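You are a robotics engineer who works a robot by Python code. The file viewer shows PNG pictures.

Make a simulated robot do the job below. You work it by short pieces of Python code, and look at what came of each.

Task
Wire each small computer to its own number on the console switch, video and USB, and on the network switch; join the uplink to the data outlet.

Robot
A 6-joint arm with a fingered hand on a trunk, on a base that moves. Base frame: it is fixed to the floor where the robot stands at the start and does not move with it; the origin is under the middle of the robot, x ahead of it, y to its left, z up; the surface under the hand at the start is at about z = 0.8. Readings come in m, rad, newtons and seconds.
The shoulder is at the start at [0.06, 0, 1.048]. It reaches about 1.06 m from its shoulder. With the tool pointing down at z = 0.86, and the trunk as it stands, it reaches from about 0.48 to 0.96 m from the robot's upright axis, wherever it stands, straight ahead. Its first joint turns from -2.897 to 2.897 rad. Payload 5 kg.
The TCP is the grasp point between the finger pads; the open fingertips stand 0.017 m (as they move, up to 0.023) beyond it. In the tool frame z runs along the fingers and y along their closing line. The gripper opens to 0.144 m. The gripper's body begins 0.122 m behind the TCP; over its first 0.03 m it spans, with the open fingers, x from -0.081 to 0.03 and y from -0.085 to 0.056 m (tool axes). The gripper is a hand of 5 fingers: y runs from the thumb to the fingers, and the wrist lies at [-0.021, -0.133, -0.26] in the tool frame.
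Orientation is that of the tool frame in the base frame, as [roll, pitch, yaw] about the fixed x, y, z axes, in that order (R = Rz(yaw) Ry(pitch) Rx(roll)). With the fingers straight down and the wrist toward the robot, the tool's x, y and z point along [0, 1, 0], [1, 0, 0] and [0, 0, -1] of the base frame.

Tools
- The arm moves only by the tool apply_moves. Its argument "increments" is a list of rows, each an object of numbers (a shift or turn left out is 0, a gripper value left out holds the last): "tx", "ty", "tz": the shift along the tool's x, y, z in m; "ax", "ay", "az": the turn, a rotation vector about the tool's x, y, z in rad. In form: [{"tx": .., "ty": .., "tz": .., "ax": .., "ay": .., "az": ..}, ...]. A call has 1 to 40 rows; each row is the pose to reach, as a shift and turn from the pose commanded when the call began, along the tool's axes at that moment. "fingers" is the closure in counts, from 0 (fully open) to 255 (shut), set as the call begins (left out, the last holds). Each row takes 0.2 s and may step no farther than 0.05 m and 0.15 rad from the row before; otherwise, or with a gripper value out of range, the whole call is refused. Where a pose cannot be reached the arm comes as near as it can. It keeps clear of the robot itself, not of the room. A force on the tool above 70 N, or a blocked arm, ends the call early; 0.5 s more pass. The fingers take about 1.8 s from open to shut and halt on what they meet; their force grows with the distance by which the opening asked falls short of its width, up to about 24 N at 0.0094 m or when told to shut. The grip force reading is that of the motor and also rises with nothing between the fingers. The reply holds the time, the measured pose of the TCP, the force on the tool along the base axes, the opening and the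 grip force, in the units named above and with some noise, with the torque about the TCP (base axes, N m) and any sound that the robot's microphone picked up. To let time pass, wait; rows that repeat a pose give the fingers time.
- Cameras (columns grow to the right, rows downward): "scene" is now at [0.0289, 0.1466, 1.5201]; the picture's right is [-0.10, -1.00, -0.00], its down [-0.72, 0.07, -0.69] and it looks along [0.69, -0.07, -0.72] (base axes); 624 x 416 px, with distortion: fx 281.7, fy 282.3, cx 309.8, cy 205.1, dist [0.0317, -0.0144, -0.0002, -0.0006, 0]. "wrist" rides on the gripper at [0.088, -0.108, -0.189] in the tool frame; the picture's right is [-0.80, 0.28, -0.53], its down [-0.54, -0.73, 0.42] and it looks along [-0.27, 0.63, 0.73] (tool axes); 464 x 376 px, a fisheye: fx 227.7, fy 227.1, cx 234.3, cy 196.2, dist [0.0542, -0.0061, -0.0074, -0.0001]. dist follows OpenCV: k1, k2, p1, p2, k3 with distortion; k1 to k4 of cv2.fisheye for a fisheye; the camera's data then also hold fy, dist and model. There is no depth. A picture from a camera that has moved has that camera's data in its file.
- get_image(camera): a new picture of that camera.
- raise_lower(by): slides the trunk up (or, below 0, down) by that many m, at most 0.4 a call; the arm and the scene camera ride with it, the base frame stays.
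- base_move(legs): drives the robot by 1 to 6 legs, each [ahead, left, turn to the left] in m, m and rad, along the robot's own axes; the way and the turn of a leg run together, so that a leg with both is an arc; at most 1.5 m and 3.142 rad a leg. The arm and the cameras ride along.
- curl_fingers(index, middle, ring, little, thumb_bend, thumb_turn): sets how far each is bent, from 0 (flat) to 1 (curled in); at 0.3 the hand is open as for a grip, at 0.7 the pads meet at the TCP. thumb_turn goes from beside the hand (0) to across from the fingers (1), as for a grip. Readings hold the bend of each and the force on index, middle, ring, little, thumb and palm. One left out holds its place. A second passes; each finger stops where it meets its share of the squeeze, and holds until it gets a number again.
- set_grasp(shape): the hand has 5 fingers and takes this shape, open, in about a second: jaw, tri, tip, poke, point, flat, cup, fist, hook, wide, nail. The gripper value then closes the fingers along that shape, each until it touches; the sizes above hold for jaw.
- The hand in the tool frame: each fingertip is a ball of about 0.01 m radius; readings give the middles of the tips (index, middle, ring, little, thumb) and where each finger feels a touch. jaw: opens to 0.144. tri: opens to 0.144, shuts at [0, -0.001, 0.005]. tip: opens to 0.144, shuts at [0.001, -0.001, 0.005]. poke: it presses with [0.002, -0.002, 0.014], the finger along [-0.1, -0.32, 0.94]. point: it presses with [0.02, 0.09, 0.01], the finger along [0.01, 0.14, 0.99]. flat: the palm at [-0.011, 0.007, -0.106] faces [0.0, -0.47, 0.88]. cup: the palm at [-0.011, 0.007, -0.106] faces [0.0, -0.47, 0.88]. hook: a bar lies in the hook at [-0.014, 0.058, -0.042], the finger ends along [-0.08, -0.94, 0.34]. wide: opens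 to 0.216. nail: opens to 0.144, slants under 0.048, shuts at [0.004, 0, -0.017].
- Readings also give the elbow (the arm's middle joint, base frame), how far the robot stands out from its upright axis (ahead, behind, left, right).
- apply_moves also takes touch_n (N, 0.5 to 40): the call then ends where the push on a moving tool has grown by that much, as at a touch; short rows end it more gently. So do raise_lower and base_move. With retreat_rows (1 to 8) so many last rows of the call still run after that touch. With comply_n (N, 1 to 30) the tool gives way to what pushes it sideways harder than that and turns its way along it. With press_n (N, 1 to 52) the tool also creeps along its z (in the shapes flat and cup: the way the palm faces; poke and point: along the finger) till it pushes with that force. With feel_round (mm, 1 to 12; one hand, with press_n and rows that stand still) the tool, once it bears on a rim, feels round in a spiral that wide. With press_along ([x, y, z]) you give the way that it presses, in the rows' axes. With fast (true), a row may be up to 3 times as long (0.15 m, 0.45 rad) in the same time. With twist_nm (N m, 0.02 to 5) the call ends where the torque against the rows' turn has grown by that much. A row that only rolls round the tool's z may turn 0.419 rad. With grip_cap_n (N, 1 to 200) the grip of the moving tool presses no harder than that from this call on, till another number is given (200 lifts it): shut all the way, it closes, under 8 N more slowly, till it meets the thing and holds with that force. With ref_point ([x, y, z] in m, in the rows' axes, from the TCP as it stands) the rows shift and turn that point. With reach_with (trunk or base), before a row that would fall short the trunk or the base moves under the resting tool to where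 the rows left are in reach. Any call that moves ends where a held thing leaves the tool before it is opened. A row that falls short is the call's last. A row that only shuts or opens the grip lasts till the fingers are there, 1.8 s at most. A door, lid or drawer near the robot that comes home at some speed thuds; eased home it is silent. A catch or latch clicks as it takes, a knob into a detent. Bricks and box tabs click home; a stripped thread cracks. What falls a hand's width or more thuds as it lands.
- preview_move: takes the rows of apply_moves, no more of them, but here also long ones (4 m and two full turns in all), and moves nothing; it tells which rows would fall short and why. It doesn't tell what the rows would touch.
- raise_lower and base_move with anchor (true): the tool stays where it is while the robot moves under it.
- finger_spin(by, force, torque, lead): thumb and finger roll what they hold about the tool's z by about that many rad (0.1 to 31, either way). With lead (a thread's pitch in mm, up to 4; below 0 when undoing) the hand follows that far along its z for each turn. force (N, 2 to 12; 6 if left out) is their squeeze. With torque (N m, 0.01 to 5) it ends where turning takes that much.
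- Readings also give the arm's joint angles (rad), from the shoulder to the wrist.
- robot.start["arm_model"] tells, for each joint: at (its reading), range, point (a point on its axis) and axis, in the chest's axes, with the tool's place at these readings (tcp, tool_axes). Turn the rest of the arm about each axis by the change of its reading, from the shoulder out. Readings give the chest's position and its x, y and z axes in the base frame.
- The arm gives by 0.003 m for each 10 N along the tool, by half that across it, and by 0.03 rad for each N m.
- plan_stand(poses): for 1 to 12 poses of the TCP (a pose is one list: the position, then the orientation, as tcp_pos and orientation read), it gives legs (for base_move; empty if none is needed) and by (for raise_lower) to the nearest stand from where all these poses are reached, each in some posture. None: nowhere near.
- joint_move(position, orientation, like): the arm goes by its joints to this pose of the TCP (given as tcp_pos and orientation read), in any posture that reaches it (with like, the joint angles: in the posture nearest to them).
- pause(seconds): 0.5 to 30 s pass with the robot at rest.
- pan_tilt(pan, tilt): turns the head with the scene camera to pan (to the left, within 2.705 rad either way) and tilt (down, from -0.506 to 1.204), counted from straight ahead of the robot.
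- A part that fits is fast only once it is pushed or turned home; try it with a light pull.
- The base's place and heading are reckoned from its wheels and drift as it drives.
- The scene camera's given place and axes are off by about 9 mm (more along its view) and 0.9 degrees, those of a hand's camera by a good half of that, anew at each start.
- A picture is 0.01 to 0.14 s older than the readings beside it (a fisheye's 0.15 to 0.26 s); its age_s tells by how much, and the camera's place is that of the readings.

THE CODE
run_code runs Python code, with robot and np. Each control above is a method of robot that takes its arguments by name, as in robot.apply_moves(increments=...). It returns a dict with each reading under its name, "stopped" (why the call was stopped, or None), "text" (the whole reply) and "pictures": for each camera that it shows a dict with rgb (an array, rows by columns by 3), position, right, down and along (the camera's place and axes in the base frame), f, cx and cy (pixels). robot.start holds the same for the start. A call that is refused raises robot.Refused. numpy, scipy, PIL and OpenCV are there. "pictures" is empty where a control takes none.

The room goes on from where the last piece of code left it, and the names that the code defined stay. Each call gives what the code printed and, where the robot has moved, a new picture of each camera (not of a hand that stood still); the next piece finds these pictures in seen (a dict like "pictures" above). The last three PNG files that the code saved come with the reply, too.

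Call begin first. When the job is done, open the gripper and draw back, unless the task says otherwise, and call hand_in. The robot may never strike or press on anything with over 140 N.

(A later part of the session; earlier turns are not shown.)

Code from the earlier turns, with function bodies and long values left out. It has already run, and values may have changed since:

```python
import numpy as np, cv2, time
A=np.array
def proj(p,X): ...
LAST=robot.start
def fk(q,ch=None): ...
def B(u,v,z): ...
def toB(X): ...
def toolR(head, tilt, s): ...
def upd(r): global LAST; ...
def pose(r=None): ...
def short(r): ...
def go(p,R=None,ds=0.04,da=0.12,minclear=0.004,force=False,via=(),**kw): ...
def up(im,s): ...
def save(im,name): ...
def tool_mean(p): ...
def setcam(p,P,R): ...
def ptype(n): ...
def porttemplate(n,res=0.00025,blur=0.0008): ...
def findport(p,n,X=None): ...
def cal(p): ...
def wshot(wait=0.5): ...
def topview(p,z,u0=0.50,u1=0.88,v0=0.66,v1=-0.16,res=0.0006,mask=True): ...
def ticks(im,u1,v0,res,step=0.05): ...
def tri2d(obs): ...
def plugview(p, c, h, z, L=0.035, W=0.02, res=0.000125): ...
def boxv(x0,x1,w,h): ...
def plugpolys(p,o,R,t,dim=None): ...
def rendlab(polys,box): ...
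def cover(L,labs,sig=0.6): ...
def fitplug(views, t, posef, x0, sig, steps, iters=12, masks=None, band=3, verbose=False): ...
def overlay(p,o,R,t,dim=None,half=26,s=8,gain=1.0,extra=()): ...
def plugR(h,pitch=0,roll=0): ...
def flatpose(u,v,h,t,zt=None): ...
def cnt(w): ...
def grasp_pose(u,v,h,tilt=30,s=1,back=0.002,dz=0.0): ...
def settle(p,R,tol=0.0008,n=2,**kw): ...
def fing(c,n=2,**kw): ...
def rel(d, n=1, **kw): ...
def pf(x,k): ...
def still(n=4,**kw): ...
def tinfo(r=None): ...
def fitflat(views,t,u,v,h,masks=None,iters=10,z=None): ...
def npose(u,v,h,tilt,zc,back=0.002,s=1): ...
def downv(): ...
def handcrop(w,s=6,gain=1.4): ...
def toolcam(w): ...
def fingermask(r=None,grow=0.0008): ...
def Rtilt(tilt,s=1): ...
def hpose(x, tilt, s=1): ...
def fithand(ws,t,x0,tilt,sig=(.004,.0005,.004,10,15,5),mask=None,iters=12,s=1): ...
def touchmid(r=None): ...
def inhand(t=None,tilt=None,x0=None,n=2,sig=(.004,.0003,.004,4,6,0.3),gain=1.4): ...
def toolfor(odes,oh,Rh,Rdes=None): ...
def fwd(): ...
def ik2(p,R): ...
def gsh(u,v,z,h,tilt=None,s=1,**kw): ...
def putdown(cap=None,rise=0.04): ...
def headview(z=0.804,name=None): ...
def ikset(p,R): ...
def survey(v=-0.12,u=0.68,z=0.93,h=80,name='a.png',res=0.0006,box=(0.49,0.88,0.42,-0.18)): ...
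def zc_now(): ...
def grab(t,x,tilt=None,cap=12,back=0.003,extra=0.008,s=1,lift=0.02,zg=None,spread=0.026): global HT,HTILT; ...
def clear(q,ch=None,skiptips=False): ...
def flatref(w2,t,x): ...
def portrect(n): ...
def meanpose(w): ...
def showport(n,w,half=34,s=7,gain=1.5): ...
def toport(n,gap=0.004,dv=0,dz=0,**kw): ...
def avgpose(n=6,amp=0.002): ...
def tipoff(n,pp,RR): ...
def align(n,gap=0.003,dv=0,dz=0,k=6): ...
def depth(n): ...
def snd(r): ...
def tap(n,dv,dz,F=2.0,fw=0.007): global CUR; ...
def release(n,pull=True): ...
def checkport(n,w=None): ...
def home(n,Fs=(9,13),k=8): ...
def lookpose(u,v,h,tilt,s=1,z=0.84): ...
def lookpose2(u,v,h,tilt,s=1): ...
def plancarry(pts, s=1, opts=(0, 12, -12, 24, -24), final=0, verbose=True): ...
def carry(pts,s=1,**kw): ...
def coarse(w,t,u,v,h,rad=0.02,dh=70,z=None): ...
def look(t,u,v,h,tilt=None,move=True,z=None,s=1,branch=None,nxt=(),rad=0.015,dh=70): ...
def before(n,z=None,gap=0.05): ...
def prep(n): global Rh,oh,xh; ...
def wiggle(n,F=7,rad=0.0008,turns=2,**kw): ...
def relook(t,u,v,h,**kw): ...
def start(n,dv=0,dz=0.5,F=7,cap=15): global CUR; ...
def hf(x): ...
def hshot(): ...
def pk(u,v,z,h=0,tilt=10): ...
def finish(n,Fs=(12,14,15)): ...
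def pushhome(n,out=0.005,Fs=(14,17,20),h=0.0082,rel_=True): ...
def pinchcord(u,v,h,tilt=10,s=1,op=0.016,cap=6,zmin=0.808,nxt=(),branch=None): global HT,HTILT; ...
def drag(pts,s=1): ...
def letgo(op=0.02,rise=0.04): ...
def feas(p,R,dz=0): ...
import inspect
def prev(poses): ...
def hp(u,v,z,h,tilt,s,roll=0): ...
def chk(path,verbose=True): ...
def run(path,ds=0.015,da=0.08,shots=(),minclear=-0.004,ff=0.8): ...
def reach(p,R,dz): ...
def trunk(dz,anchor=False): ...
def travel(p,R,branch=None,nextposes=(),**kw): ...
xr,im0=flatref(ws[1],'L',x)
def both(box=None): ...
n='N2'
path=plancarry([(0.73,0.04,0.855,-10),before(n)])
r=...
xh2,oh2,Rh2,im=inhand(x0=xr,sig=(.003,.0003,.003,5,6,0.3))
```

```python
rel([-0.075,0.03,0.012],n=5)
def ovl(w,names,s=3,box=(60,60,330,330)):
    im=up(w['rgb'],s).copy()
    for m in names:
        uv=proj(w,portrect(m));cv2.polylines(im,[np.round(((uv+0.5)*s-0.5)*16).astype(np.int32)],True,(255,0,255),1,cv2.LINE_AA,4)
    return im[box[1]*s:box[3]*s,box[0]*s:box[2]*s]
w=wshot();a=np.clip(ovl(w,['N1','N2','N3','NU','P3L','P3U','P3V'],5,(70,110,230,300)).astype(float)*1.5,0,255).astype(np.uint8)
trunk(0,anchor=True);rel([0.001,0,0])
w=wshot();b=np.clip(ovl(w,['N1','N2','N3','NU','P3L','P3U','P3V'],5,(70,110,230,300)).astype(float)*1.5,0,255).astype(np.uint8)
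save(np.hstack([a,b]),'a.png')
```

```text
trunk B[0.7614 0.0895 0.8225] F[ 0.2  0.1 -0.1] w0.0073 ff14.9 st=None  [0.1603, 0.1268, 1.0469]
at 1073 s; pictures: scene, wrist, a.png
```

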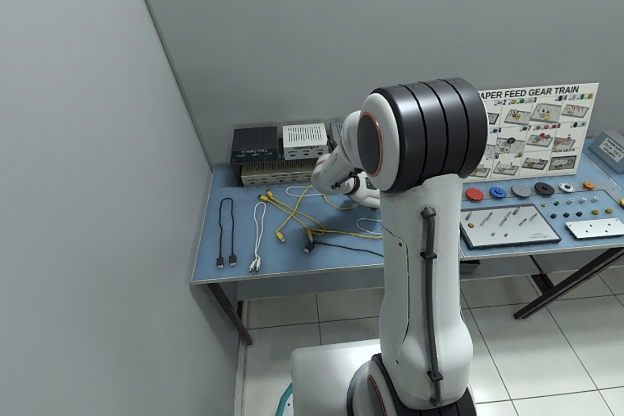

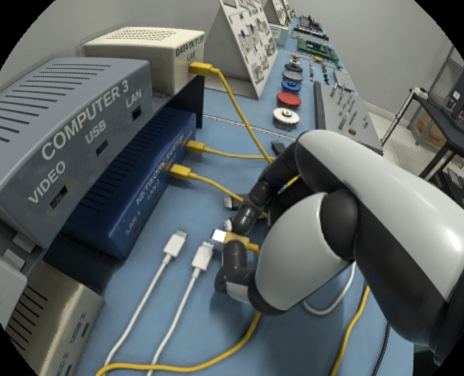

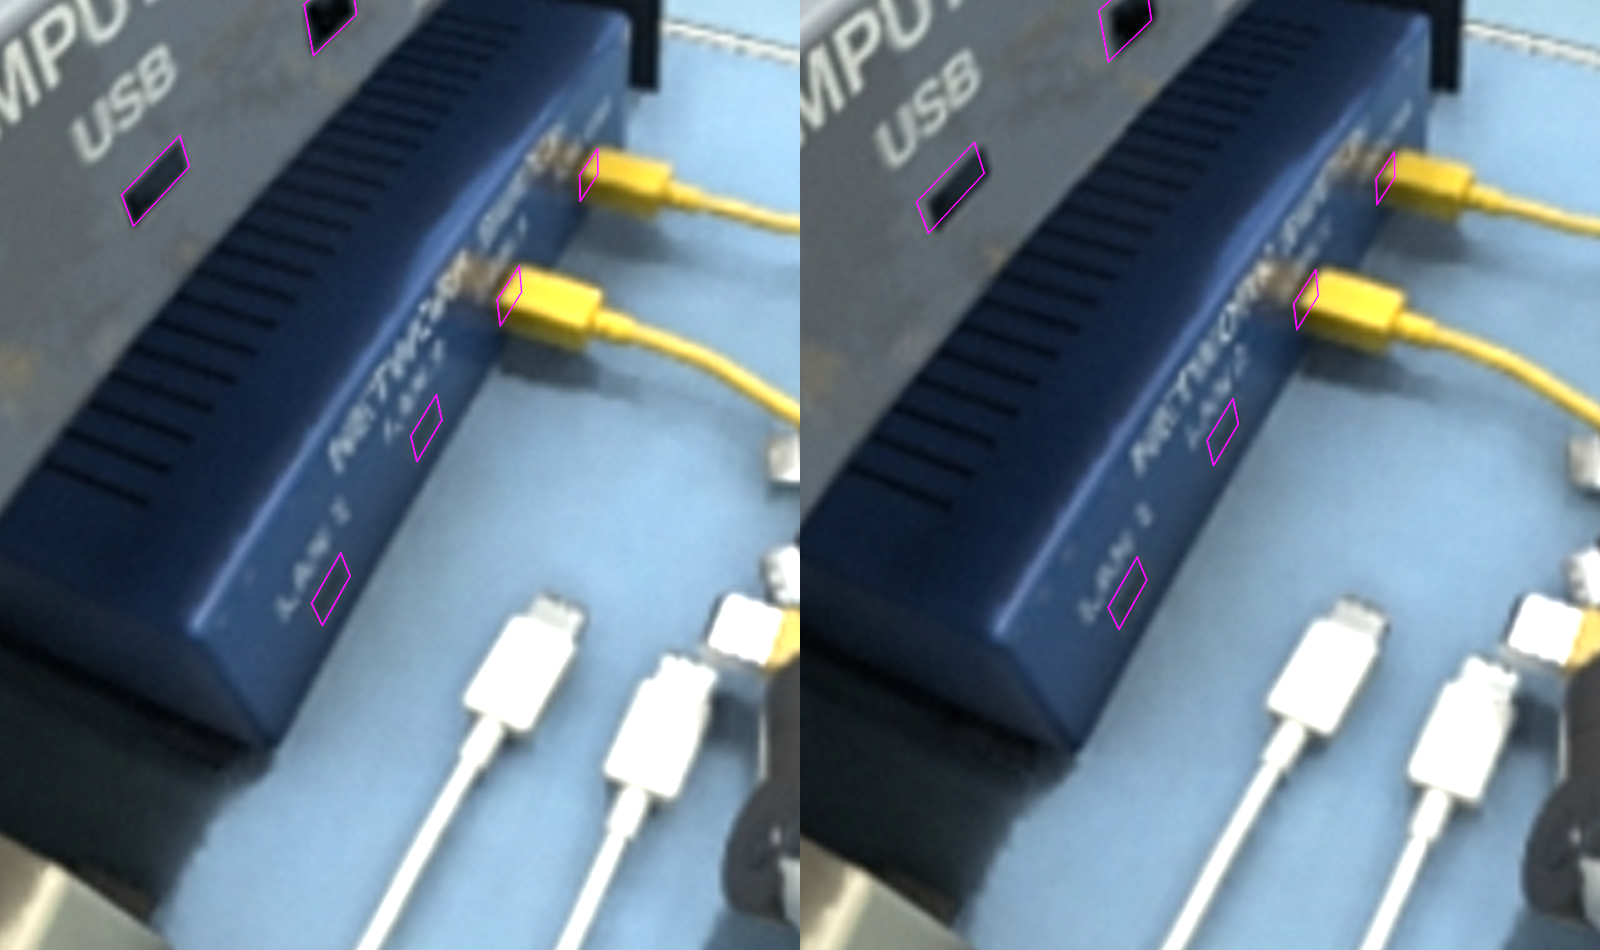

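```python
gsh(0.745,0.085,0.835,0,ds=0.01);putdown(rise=0.025)
x,im,w=look('L',0.745,0.085,0,tilt=25);save(im,'a.png')
```

```text
put B[0.7509 0.0845 0.8007] F[-0.1 -0.8  0.4] w0.0073 
plug [  0.7448   0.0771 -19.3572] coarse [  0.746   0.078 -22.   ] 0.64 [-0.136, 0.356, 0.0, 2.19, 2.101, -0.871, 0.007]
at 1080 s; pictures: scene, wrist, a.png
```

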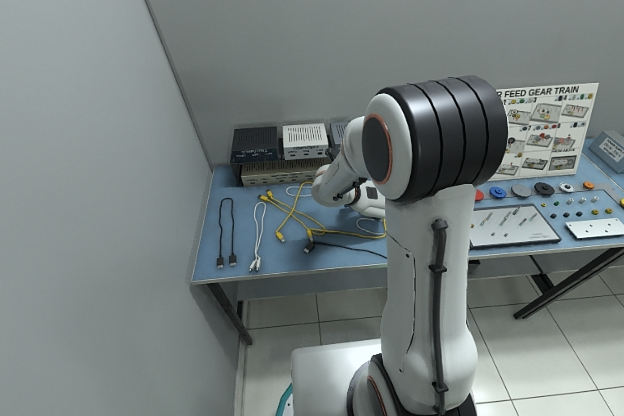

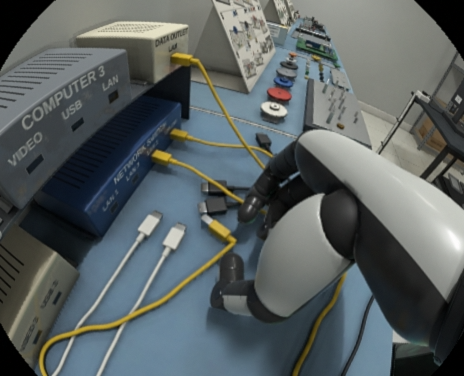

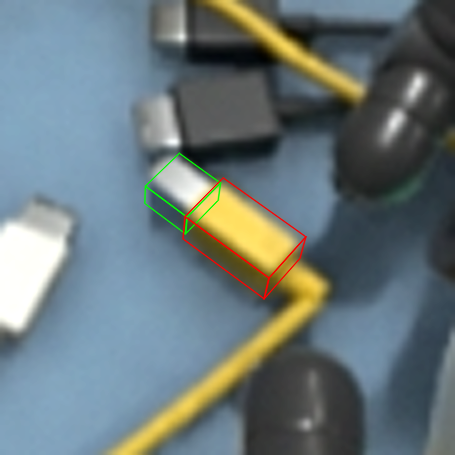

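```python
import types
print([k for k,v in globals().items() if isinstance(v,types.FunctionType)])
import glob,os;print(os.getcwd(),glob.glob('*')[:50])
import linecache
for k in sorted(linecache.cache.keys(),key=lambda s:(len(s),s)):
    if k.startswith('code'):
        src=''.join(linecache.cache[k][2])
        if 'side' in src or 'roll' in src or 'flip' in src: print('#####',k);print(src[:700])
save(ticks(topview(w,0.805,0.60,0.86,0.36,-0.04,0.0004),0.86,0.36,0.0004),'b.png')
```

```text
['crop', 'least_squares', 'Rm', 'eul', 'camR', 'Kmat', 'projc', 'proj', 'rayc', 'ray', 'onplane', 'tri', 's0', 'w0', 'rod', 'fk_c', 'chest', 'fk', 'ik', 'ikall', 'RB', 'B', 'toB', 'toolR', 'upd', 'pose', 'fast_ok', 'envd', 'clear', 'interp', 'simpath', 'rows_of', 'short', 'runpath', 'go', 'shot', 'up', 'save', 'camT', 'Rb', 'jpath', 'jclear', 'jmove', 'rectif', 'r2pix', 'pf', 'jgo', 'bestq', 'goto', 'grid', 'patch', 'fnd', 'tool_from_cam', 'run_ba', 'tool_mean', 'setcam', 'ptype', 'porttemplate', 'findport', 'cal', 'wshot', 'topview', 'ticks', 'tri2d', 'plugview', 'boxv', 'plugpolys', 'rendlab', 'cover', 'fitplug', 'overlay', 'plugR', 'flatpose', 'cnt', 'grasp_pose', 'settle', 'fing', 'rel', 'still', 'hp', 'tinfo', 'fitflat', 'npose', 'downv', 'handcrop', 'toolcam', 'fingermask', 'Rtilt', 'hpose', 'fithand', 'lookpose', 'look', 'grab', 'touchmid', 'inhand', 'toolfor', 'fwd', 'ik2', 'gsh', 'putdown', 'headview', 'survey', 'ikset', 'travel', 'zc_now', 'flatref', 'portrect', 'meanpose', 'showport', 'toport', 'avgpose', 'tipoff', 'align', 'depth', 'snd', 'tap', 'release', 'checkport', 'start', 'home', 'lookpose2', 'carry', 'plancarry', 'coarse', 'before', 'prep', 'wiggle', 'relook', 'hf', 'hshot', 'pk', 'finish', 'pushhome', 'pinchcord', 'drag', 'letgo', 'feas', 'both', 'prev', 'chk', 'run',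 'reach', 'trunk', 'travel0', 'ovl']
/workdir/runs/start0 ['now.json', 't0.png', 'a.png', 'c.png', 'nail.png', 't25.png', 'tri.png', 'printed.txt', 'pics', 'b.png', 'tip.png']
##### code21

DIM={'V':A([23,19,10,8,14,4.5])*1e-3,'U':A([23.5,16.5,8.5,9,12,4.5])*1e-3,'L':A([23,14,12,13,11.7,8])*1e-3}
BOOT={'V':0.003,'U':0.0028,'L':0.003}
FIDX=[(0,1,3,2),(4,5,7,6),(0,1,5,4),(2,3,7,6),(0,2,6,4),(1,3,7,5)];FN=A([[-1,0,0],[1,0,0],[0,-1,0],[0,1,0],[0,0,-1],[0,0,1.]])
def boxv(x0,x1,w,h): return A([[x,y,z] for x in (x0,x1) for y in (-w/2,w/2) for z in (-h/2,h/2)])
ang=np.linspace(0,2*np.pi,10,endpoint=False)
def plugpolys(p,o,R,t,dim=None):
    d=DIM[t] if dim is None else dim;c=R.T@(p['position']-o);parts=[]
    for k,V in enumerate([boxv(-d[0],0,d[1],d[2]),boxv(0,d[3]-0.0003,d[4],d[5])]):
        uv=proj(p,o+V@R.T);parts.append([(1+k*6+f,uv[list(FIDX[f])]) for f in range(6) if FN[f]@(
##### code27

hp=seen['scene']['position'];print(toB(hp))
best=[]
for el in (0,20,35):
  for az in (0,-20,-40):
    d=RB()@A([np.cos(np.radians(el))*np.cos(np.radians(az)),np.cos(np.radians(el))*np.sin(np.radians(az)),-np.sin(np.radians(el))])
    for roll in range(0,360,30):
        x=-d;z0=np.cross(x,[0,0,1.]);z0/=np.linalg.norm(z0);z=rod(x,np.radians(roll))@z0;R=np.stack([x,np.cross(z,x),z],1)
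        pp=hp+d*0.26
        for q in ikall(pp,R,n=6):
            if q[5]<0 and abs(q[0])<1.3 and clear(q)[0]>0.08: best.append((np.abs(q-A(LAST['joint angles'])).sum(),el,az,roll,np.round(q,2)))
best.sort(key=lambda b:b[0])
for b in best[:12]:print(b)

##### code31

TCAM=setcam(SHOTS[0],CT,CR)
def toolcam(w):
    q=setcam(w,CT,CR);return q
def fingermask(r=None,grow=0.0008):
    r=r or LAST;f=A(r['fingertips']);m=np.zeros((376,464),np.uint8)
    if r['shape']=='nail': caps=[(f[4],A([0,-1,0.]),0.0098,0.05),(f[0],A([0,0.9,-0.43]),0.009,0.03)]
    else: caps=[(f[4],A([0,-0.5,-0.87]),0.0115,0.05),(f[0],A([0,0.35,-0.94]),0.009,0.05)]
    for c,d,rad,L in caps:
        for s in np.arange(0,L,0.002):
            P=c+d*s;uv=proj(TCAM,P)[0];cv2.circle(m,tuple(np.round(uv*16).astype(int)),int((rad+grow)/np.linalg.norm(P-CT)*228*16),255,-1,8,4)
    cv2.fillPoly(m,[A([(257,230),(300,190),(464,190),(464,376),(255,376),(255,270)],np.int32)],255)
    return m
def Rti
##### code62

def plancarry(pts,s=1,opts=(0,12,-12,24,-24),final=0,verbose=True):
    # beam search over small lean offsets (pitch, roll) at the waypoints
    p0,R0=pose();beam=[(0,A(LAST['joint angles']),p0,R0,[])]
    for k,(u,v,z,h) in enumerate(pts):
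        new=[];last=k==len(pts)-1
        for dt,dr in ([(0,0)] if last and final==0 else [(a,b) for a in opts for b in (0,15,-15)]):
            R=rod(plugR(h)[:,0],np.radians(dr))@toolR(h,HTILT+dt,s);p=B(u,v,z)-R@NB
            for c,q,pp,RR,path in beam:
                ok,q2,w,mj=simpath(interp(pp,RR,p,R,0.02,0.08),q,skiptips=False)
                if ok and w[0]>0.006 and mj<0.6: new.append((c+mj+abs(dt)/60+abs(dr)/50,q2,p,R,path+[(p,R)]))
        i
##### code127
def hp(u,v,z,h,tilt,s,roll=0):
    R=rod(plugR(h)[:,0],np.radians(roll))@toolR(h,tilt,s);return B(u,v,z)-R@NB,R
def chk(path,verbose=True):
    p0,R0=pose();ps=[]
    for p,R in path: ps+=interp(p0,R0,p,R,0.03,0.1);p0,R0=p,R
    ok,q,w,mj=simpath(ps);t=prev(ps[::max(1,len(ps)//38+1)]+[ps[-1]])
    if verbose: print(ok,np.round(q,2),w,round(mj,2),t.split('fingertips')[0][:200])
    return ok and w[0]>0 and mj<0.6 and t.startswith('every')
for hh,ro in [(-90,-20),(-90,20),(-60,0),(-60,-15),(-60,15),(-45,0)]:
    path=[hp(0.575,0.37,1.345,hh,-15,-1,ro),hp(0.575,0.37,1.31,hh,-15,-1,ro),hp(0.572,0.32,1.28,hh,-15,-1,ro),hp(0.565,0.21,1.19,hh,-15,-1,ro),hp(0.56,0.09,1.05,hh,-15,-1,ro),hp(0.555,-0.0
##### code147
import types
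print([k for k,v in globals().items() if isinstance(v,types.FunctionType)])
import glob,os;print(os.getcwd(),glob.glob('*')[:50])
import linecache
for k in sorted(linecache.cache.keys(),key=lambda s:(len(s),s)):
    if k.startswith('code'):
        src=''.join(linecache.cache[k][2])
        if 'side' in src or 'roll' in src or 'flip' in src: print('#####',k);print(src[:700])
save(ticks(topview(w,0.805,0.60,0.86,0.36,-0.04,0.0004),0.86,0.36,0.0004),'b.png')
at 1080 s; pictures: b.png
```

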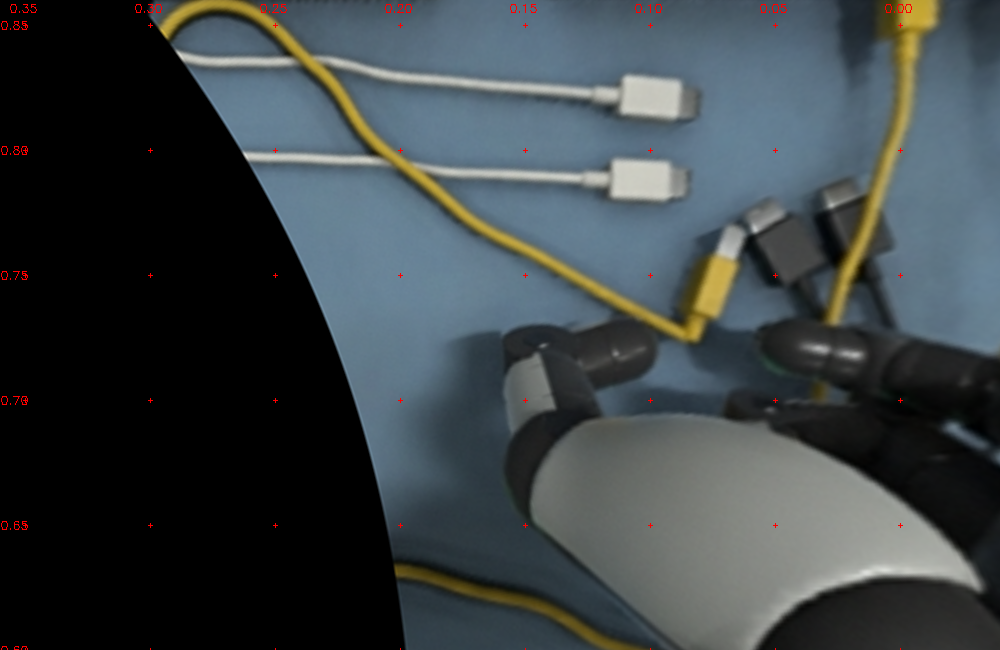

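```python
p,R=npose(0.745,0.0775,-19,20,0.83,back=0.002);go(p,R,fingers=cnt(0.019));HTILT=20
r=rel([0,0,-(zc_now()-0.8165)],n=7,touch_n=2.5);print(zc_now(),tinfo())
r=still(7,fingers=255,grip_cap_n=8);print(short(r),tinfo())
rel([0,0,0.02],n=4);a=handcrop(wshot(),4)
drag([(0.71,0.07,0.84,-50),(0.712,0.095,0.83,-45)]);b=handcrop(wshot(),4)
putdown(rise=0.025)
travel(*lookpose(0.712,0.095,-45,20),fingers=cnt(0.036));w=wshot()
save(np.hstack([a,b,handcrop(w,4)]),'a.png')
```

```text
0.8157745067504141 ff[0.1, 0.0, 0.0, 0.1, 0.0, 0.1] tipI[0.004, 0.0205, -0.0165] tipT[0.0032, -0.0207, -0.0179] touchINone touchTNone
B[0.7441 0.0774 0.7985] F[ 0.4 -0.5  0.4] w0.0047 ff8.6 st=None  ff[7.6, 0.0, 0.0, 0.0, 7.6, 0.0] tipI[0.0051, 0.0118, -0.0149] tipT[0.0026, -0.0169, -0.0182] touchI[0.0044, 0.0034, -0.0161] touchT[0.0033, -0.0075, -0.0147]
Traceback (most recent call last):
  File "code148", line 5, in <module>
    drag([(0.71,0.07,0.84,-50),(0.712,0.095,0.83,-45)]);b=handcrop(wshot(),4)
    ~~~~^^^^^^^^^^^^^^^^^^^^^^^^^^^^^^^^^^^^^^^^^^^^^^^
  File "code90", line 12, in drag
    r=gsh(u,v,z,h,s=s,ds=0.012,da=0.06,minclear=-0.006);print(short(r)[:75],r['finger forces'][0],snd(r))
  File "code39", line 3, in gsh
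    return go(*npose(u,v,h,tilt or HTILT,z,back=0,s=s),**kw)
  File "code7", line 56, in go
    if not force and (not ok or w[0]<minclear or mj>0.8): raise RuntimeError('path %s %s %.2f'%(ok,w,mj))
                                                          ^^^^^^^^^^^^^^^^^^^^^^^^^^^^^^^^^^^^^^^^^^^^^^^
RuntimeError: path False ('ikfail', 6, 10, [-0.12, 0.59, 0.0, 1.76, 2.86, -1.46, 0.2]) 0.05
at 1087 s; pictures: scene, wrist
```

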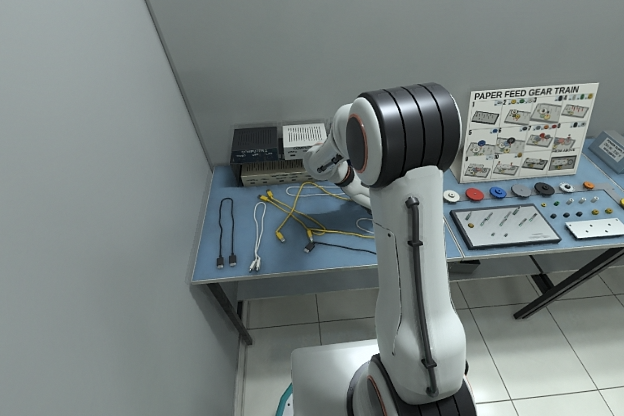

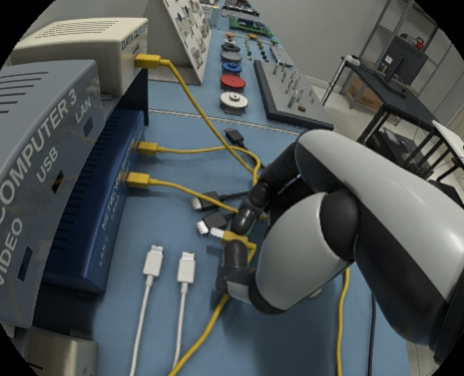

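```python
HTILT=24
drag([(0.715,0.06,0.845,-25),(0.715,0.10,0.83,-25)]);b=handcrop(wshot(),4)
putdown(rise=0.025)
travel(*lookpose(0.715,0.10,-25,24),fingers=cnt(0.036));w=wshot()
save(np.hstack([a,b,handcrop(w,4)]),'a.png')
```

```text
B[0.7199 0.0583 0.8263] F[ 0.2  0.8 -0.7] w0.0047 ff8.1 st=None  7.5 []
B[0.7191 0.0986 0.8129] F[-0.   0.4  0.1] w0.0047 ff8.2 st=None  7.6 []
put B[0.7199 0.098  0.7989] F[ 0.1 -0.8  0.9] w0.0047
at 1096 s; pictures: scene, wrist, a.png
```

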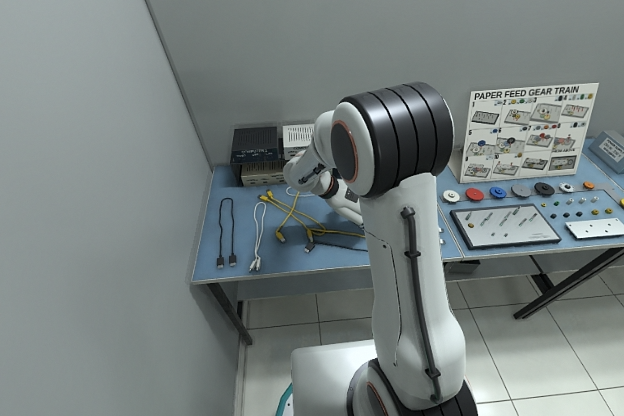

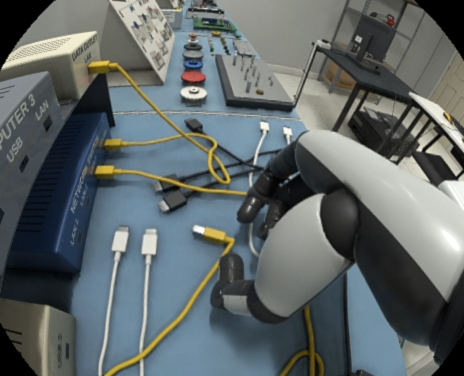

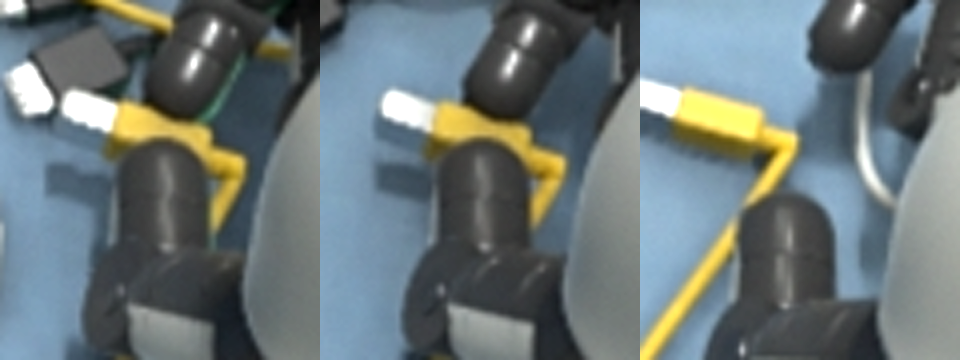

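```python
x,im,w=relook('L',0.715,0.097,-25,z=0.808);print(x)
def rollplug(x,top,d=0.015,tilt=24,s=1,fi=4,F=1.5):
    # finger fi on top of the plug, drag by d toward the plug's right (d>0) or left
    R=toolR(x[2],tilt,s);tip=A(LAST['fingertips'][fi]);e=-plugR(x[2])[:,1]
    p=B(x[0],x[1],top+0.009+0.008)-R@tip-e*np.sign(d)*0.001
    go(p,R);settle(p,R)
    r=still(10,press_n=F,press_along=downv());print('on top z %.4f'%(pose()[0]+pose()[1]@tip)[2],short(r),tinfo());a=handcrop(wshot(),4)
    t=pose()[1].T@e*d;N=10
    r=upd(robot.apply_moves(increments=[dict(tx=float(t[0]*k/N),ty=float(t[1]*k/N),tz=float(t[2]*k/N)) for k in range(1,N+1)]+[dict(tx=float(t[0]),ty=float(t[1]),tz=float(t[2]))]*3,press_n=F,press_along=downv()))
    print('rolled z %.4f'%(pose()[0]+pose()[1]@tip)[2],short(r),tinfo());b=handcrop(wshot(),4)
    rel([0,0,0.025],n=4);return np.hstack([a,b])
im2=rollplug(x,0.8137)
travel(*lookpose(x[0]-0.005,x[1]-0.01,-25,24),fingers=cnt(0.036));w=wshot()
save(np.hstack([im2,handcrop(w,4)]),'a.png');save(im,'b.png')
```

```text
plug [  0.7176   0.0984 -23.0634] coarse [  0.719   0.1   -23.   ] 0.65 [-0.248, 0.464, 0.0, 1.995, 2.621, -1.269, 0.216]
[  0.7176   0.0984 -23.0634]
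on top z 0.8275 B[0.7102 0.0697 0.8091] F[ 0.2 -0.6  1.9] w0.0320 ff0.0 st=None  ff[0.0, 0.0, 0.0, 0.0, 1.3, 0.1] tipI[0.0029, 0.0284, -0.016] tipT[0.0029, -0.0288, -0.0179] touchINone touchT[-0.0026, -0.0261, -0.0065]
rolled z 0.8242 B[0.7048 0.0561 0.8061] F[ 1.1 -0.1  0.7] w0.0359 ff0.0 st=None  ff[0.0, 0.0, 0.1, 0.0, 0.7, 0.0] tipI[0.0029, 0.0284, -0.016] tipT[0.0029, -0.0288, -0.0179] touchINone touchT[-0.0026, -0.0386, -0.0096]
at 1108 s; pictures: scene, wrist, a.png, b.png
```

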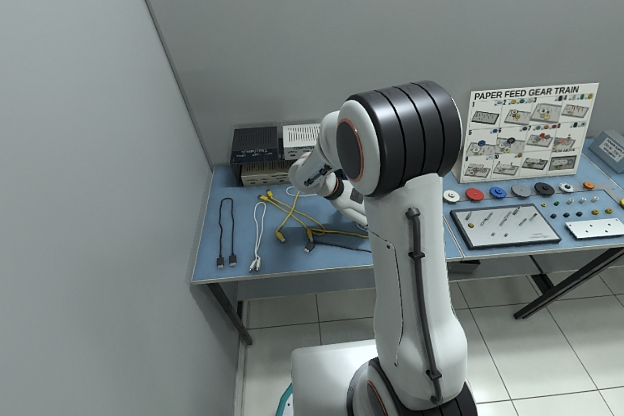

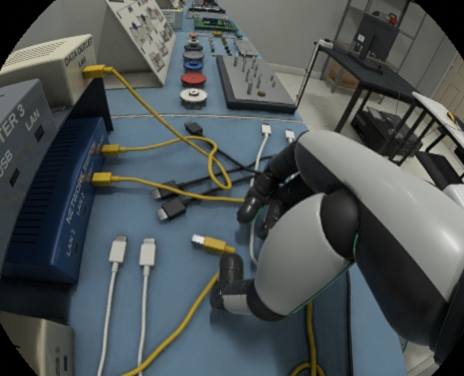

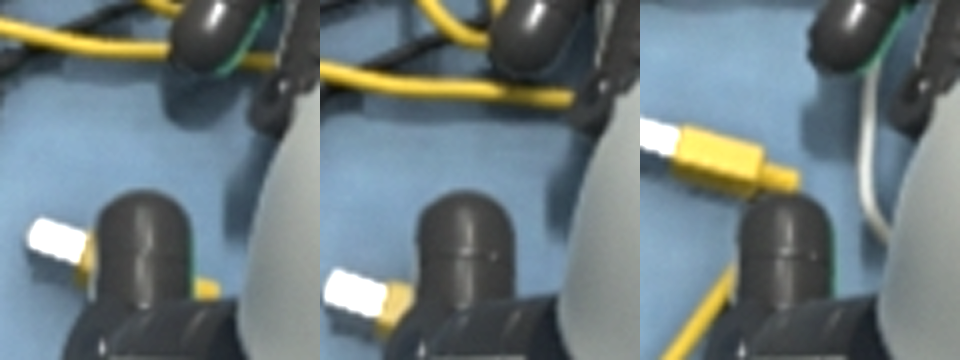

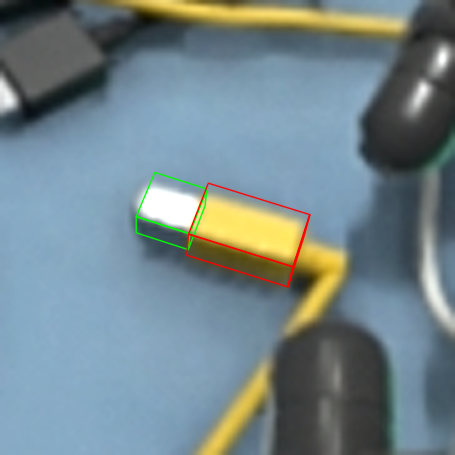

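```python
x,im,w=relook('L',0.717,0.097,-23,z=0.808);print(x)
def tipplug(x,d=0.014,zc=0.8145,tilt=24,s=1,back=0.0,op=0.036,W=0.010):
    e=-plugR(x[2])[:,1]*np.sign(d)
    p,R=npose(*x,tilt,0.83,back=back,s=s);p=p+e*(op/2-W/2-0.003)
    go(p,R,fingers=cnt(op));settle(p,R)
    r=rel([0,0,zc-zc_now()],n=6,touch_n=2.5);print('zc',zc_now(),tinfo());a=handcrop(wshot(),4)
    r=rel(toB(e)*(abs(d)+0.003),n=12);print(short(r),tinfo());b=handcrop(wshot(),4)
    rel([0,0,0.025],n=4);return np.hstack([a,b])
im2=tipplug(x,back=-0.002)
travel(*lookpose(x[0]-0.005,x[1]-0.01,-25,24),fingers=cnt(0.036));w=wshot()
save(np.hstack([im2,handcrop(w,4)]),'a.png')
```

```text
plug [  0.7176   0.0975 -21.8564] coarse [  0.718   0.1   -21.   ] 0.65 [-0.239, 0.466, 0.0, 1.984, 2.634, -1.265, 0.197]
[  0.7176   0.0975 -21.8564]
zc 0.8153382889241176 ff[0.1, 0.0, 0.0, 0.0, 0.1, 0.0] tipI[0.0029, 0.0284, -0.016] tipT[0.0013, -0.0291, -0.0173] touchINone touchTNone
B[0.7129 0.0727 0.7972] F[ 0.4  0.  -0.1] w0.0361 ff0.1 st=None  ff[0.0, 0.1, 0.1, 0.0, 0.4, 0.0] tipI[0.0029, 0.0284, -0.016] tipT[0.0013, -0.0291, -0.0173] touchINone touchT[-0.0024, -0.0211, -0.0143]
at 1118 s; pictures: scene, wrist, a.png
```

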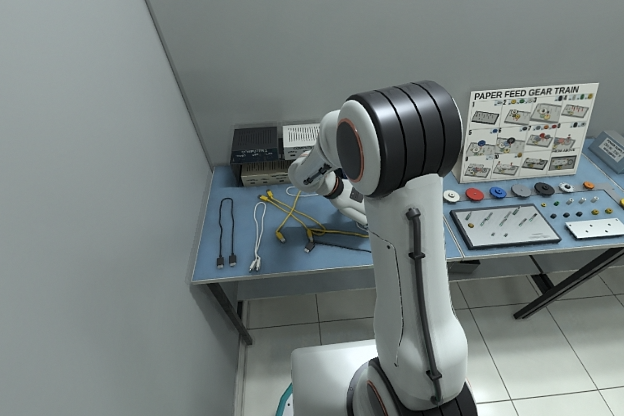

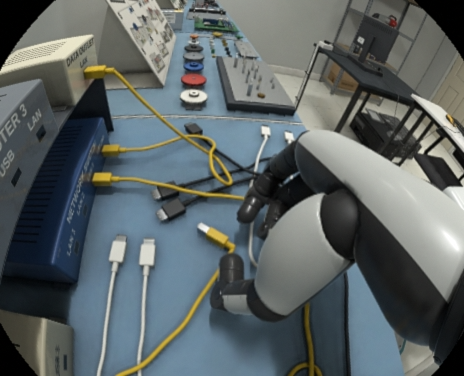

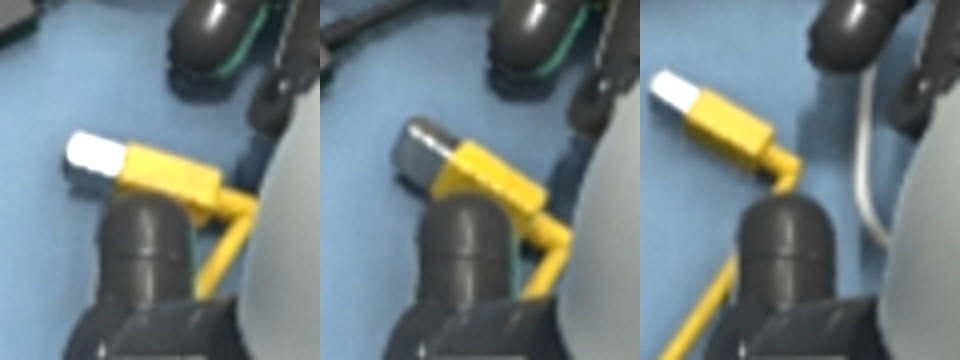

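```python
x,im,w=relook('L',0.715,0.088,-35,z=0.808);print(x)
x[2]=max(x[2],-30)
im2=tipplug(x,d=-0.014,back=0.004,zc=0.8135,tilt=26)
travel(*lookpose(x[0]+0.005,x[1]+0.01,-25,24),fingers=cnt(0.036));w=wshot()
save(np.hstack([im2,handcrop(w,4)]),'a.png')
```

```text
plug [  0.7131   0.0885 -39.1708] coarse [  0.715   0.09  -41.   ] 0.7 [-0.223, 0.457, 0.0, 2.009, 2.595, -1.236, 0.197]
[  0.7131   0.0885 -39.1708]
zc 0.8124298186721368 ff[0.1, 0.0, 0.1, 0.0, 0.4, 0.0] tipI[0.0029, 0.0284, -0.016] tipT[0.0013, -0.0291, -0.0173] touchINone touchT[-0.0023, -0.0209, -0.0059]
B[0.728  0.1106 0.7967] F[-0.1  0.2 -0.8] w0.0362 ff0.0 st=None  ff[0.1, 0.0, 0.0, 0.0, 0.0, 0.0] tipI[0.0029, 0.0284, -0.016] tipT[0.0013, -0.0291, -0.0173] touchINone touchTNone
at 1129 s; pictures: scene, wrist, a.png
```

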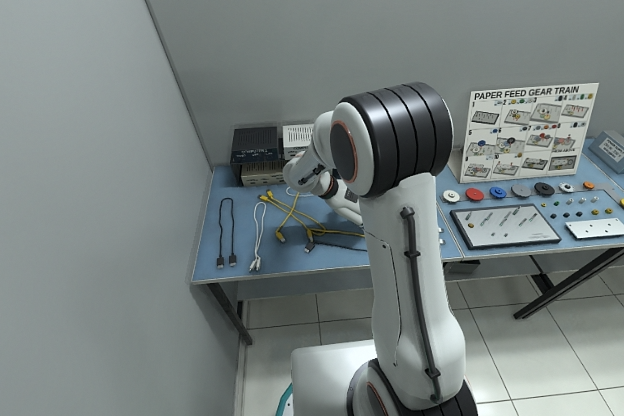

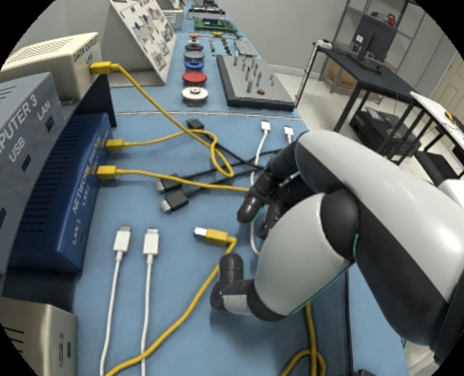

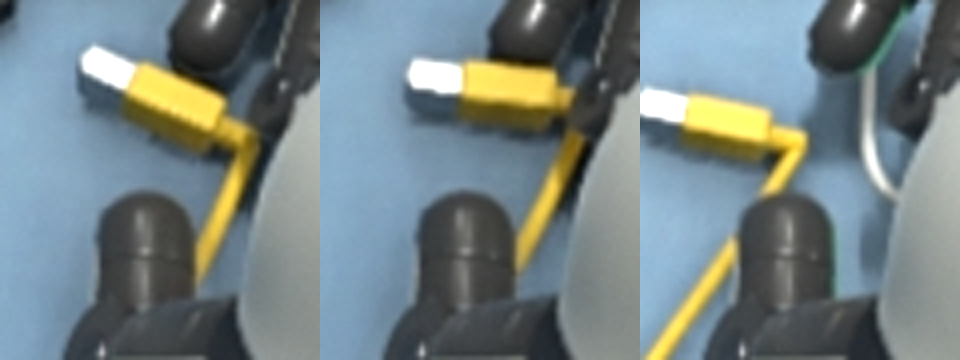

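```python
rel([0,0,0.04],n=2)
w=survey(v=0.10,u=0.64,z=0.93,h=60,box=(0.54,0.88,0.50,0.0),res=0.0005)
h=hshot();save(both(),'b.png')
```

```text
jmove B[0.6395 0.0998 0.9139] F[ 0.  -0.5 -0.5] w0.0362 ff0.1 st=None  [0.265, -0.175, 0.0, 2.475, 0.19, 0.182, 0.103]
at 1137 s; pictures: scene, wrist, a.png, b.png
```

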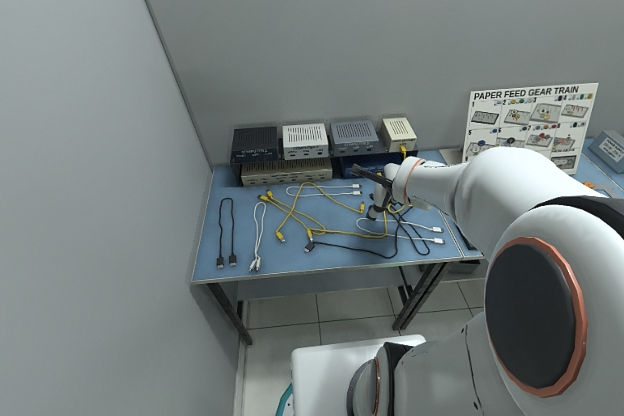

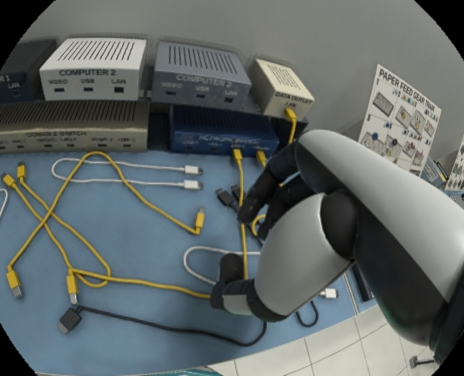

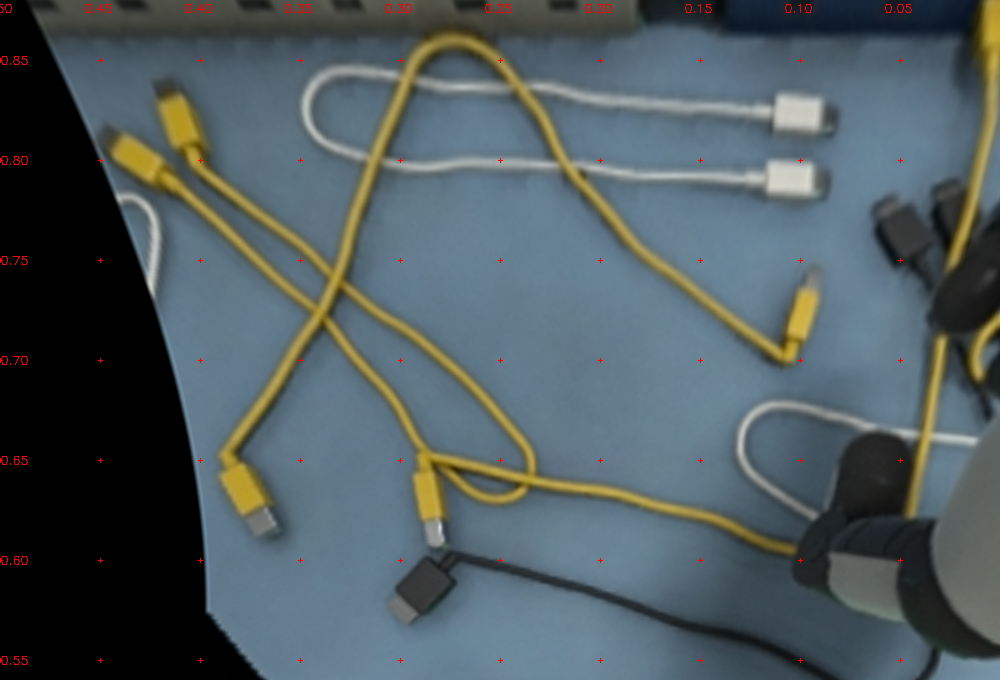

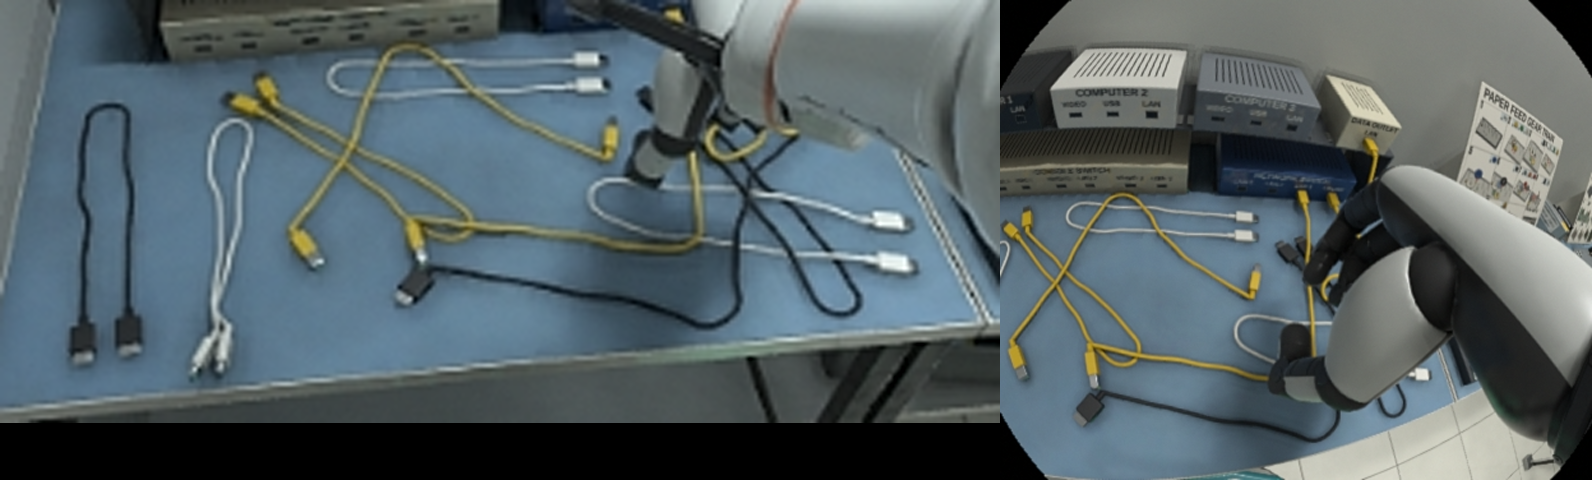

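```python
x,im,w=look('L',0.722,0.099,-15,tilt=24,z=0.808,branch=-1)
im2=tipplug(x,d=0.017,back=0.007,zc=0.8160)
travel(*lookpose(x[0]-0.005,x[1]-0.015,-20,24),fingers=cnt(0.036));w=wshot()
save(np.hstack([im2,handcrop(w,4)]),'a.png')
```

```text
jmove B[0.706  0.1152 0.8829] F[0.2 0.3 0.1] w0.0362 ff0.0 st=None  [-0.232, 0.286, 0.0, 2.072, 2.557, -1.222, 0.016]
plug [  0.7179   0.0997 -19.4837] coarse [  0.719   0.102 -17.   ] 0.63 [-0.229, 0.41, 0.0, 2.082, 2.457, -1.119, 0.108]
zc 0.8159681224742724 ff[0.0, 0.0, 0.1, 0.0, 0.0, 0.1] tipI[0.0029, 0.0284, -0.016] tipT[0.0013, -0.0291, -0.0173] touchINone touchTNone
B[0.7038 0.0733 0.7981] F[-0.1  0.1  0.5] w0.0360 ff0.0 st=None  ff[0.1, 0.0, 0.0, 0.0, 0.0, 0.1] tipI[0.0029, 0.0284, -0.016] tipT[0.0016, -0.0302, -0.018] touchINone touchTNone
at 1152 s; pictures: scene, wrist, a.png
```

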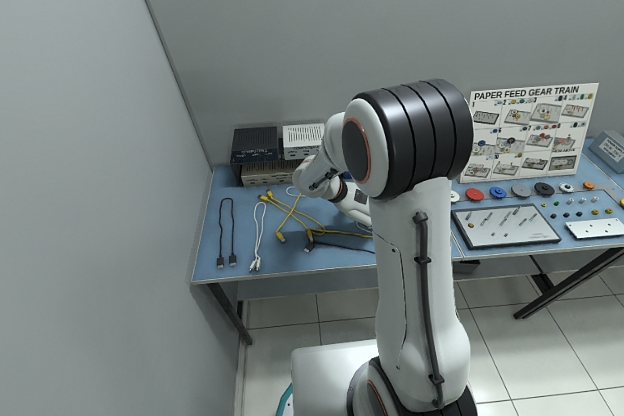

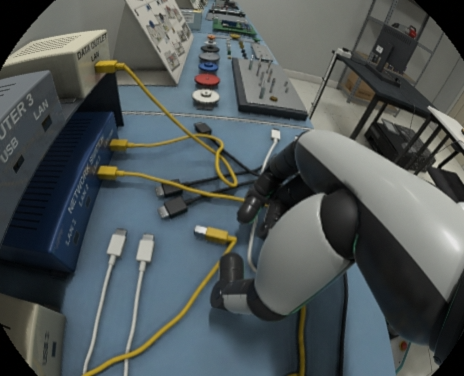

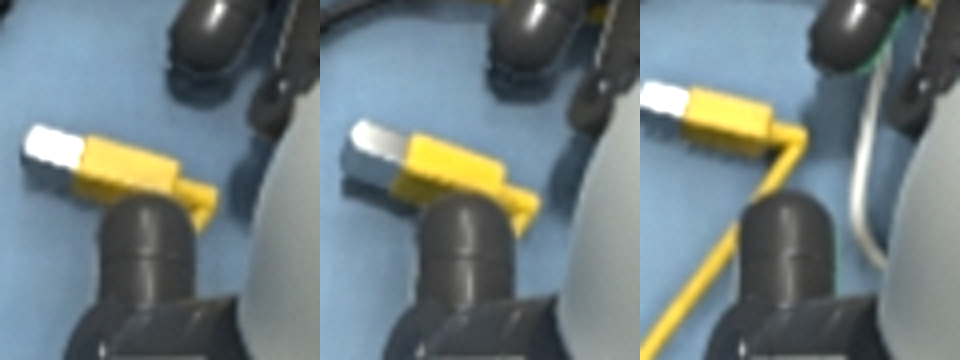

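```python
rel([0,0,0.02],n=2);w=wshot()
save(ticks(topview(w,0.805,0.66,0.80,0.20,0.02,0.0002),0.80,0.20,0.0002,step=0.02),'a.png')
```

```text
at 1153 s; pictures: scene, wrist, a.png
```

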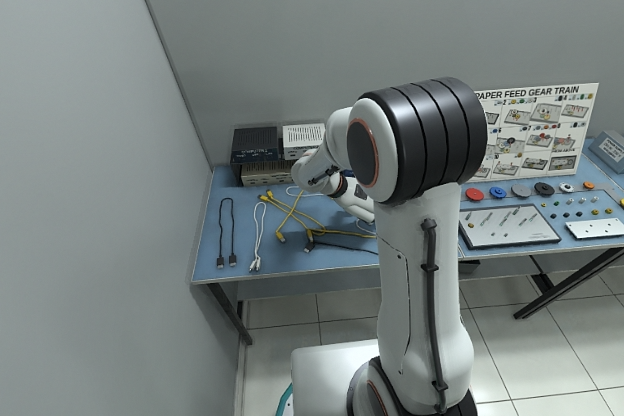

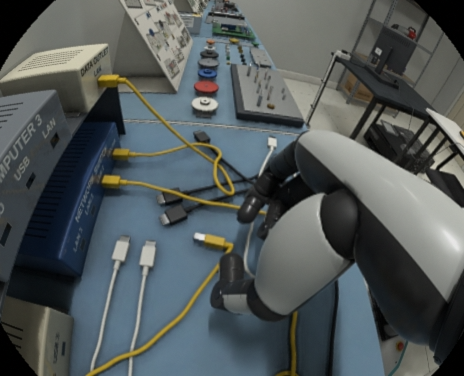

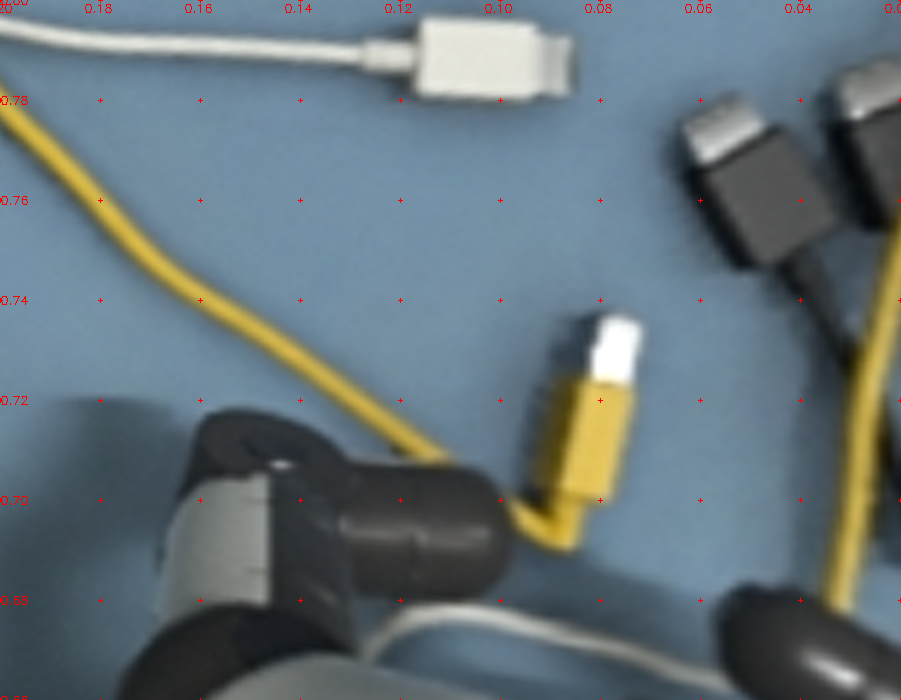

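```python
nx=[npose(0.72,0.12,-125,10,0.87,back=0),npose(0.70,0.13,-70,10,0.87,back=0),npose(0.70,0.12,-25,15,0.86,back=0)]
im=pinchcord(0.7145,0.1205,-125,tilt=10,op=0.016,cap=10,nxt=nx)
rel([0,0,0.03],n=6);a=handcrop(wshot(),4);rel([0,0,0.035],n=6);w=wshot()
save(np.hstack([im,a,handcrop(w,4)]),'a.png');print(LAST['joint angles'])
```

```text
Traceback (most recent call last):
  File "code156", line 2, in <module>
    im=pinchcord(0.7145,0.1205,-125,tilt=10,op=0.016,cap=10,nxt=nx)
  File "code90", line 6, in pinchcord
    travel(p,R,nextposes=[npose(u,v,h,tilt,0.812,back=0,s=s)]+list(nxt),branch=branch,fingers=cnt(op),grip_cap_n=200);still(3);settle(p,R)
    ~~~~~~^^^^^^^^^^^^^^^^^^^^^^^^^^^^^^^^^^^^^^^^^^^^^^^^^^^^^^^^^^^^^^^^^^^^^^^^^^^^^^^^^^^^^^^^^^^^^^^^^^^^^^^^^^^
  File "code136", line 17, in travel
    raise RuntimeError('no way')
RuntimeError: no way
at 1153 s; pictures: none, as the robot has not moved
```

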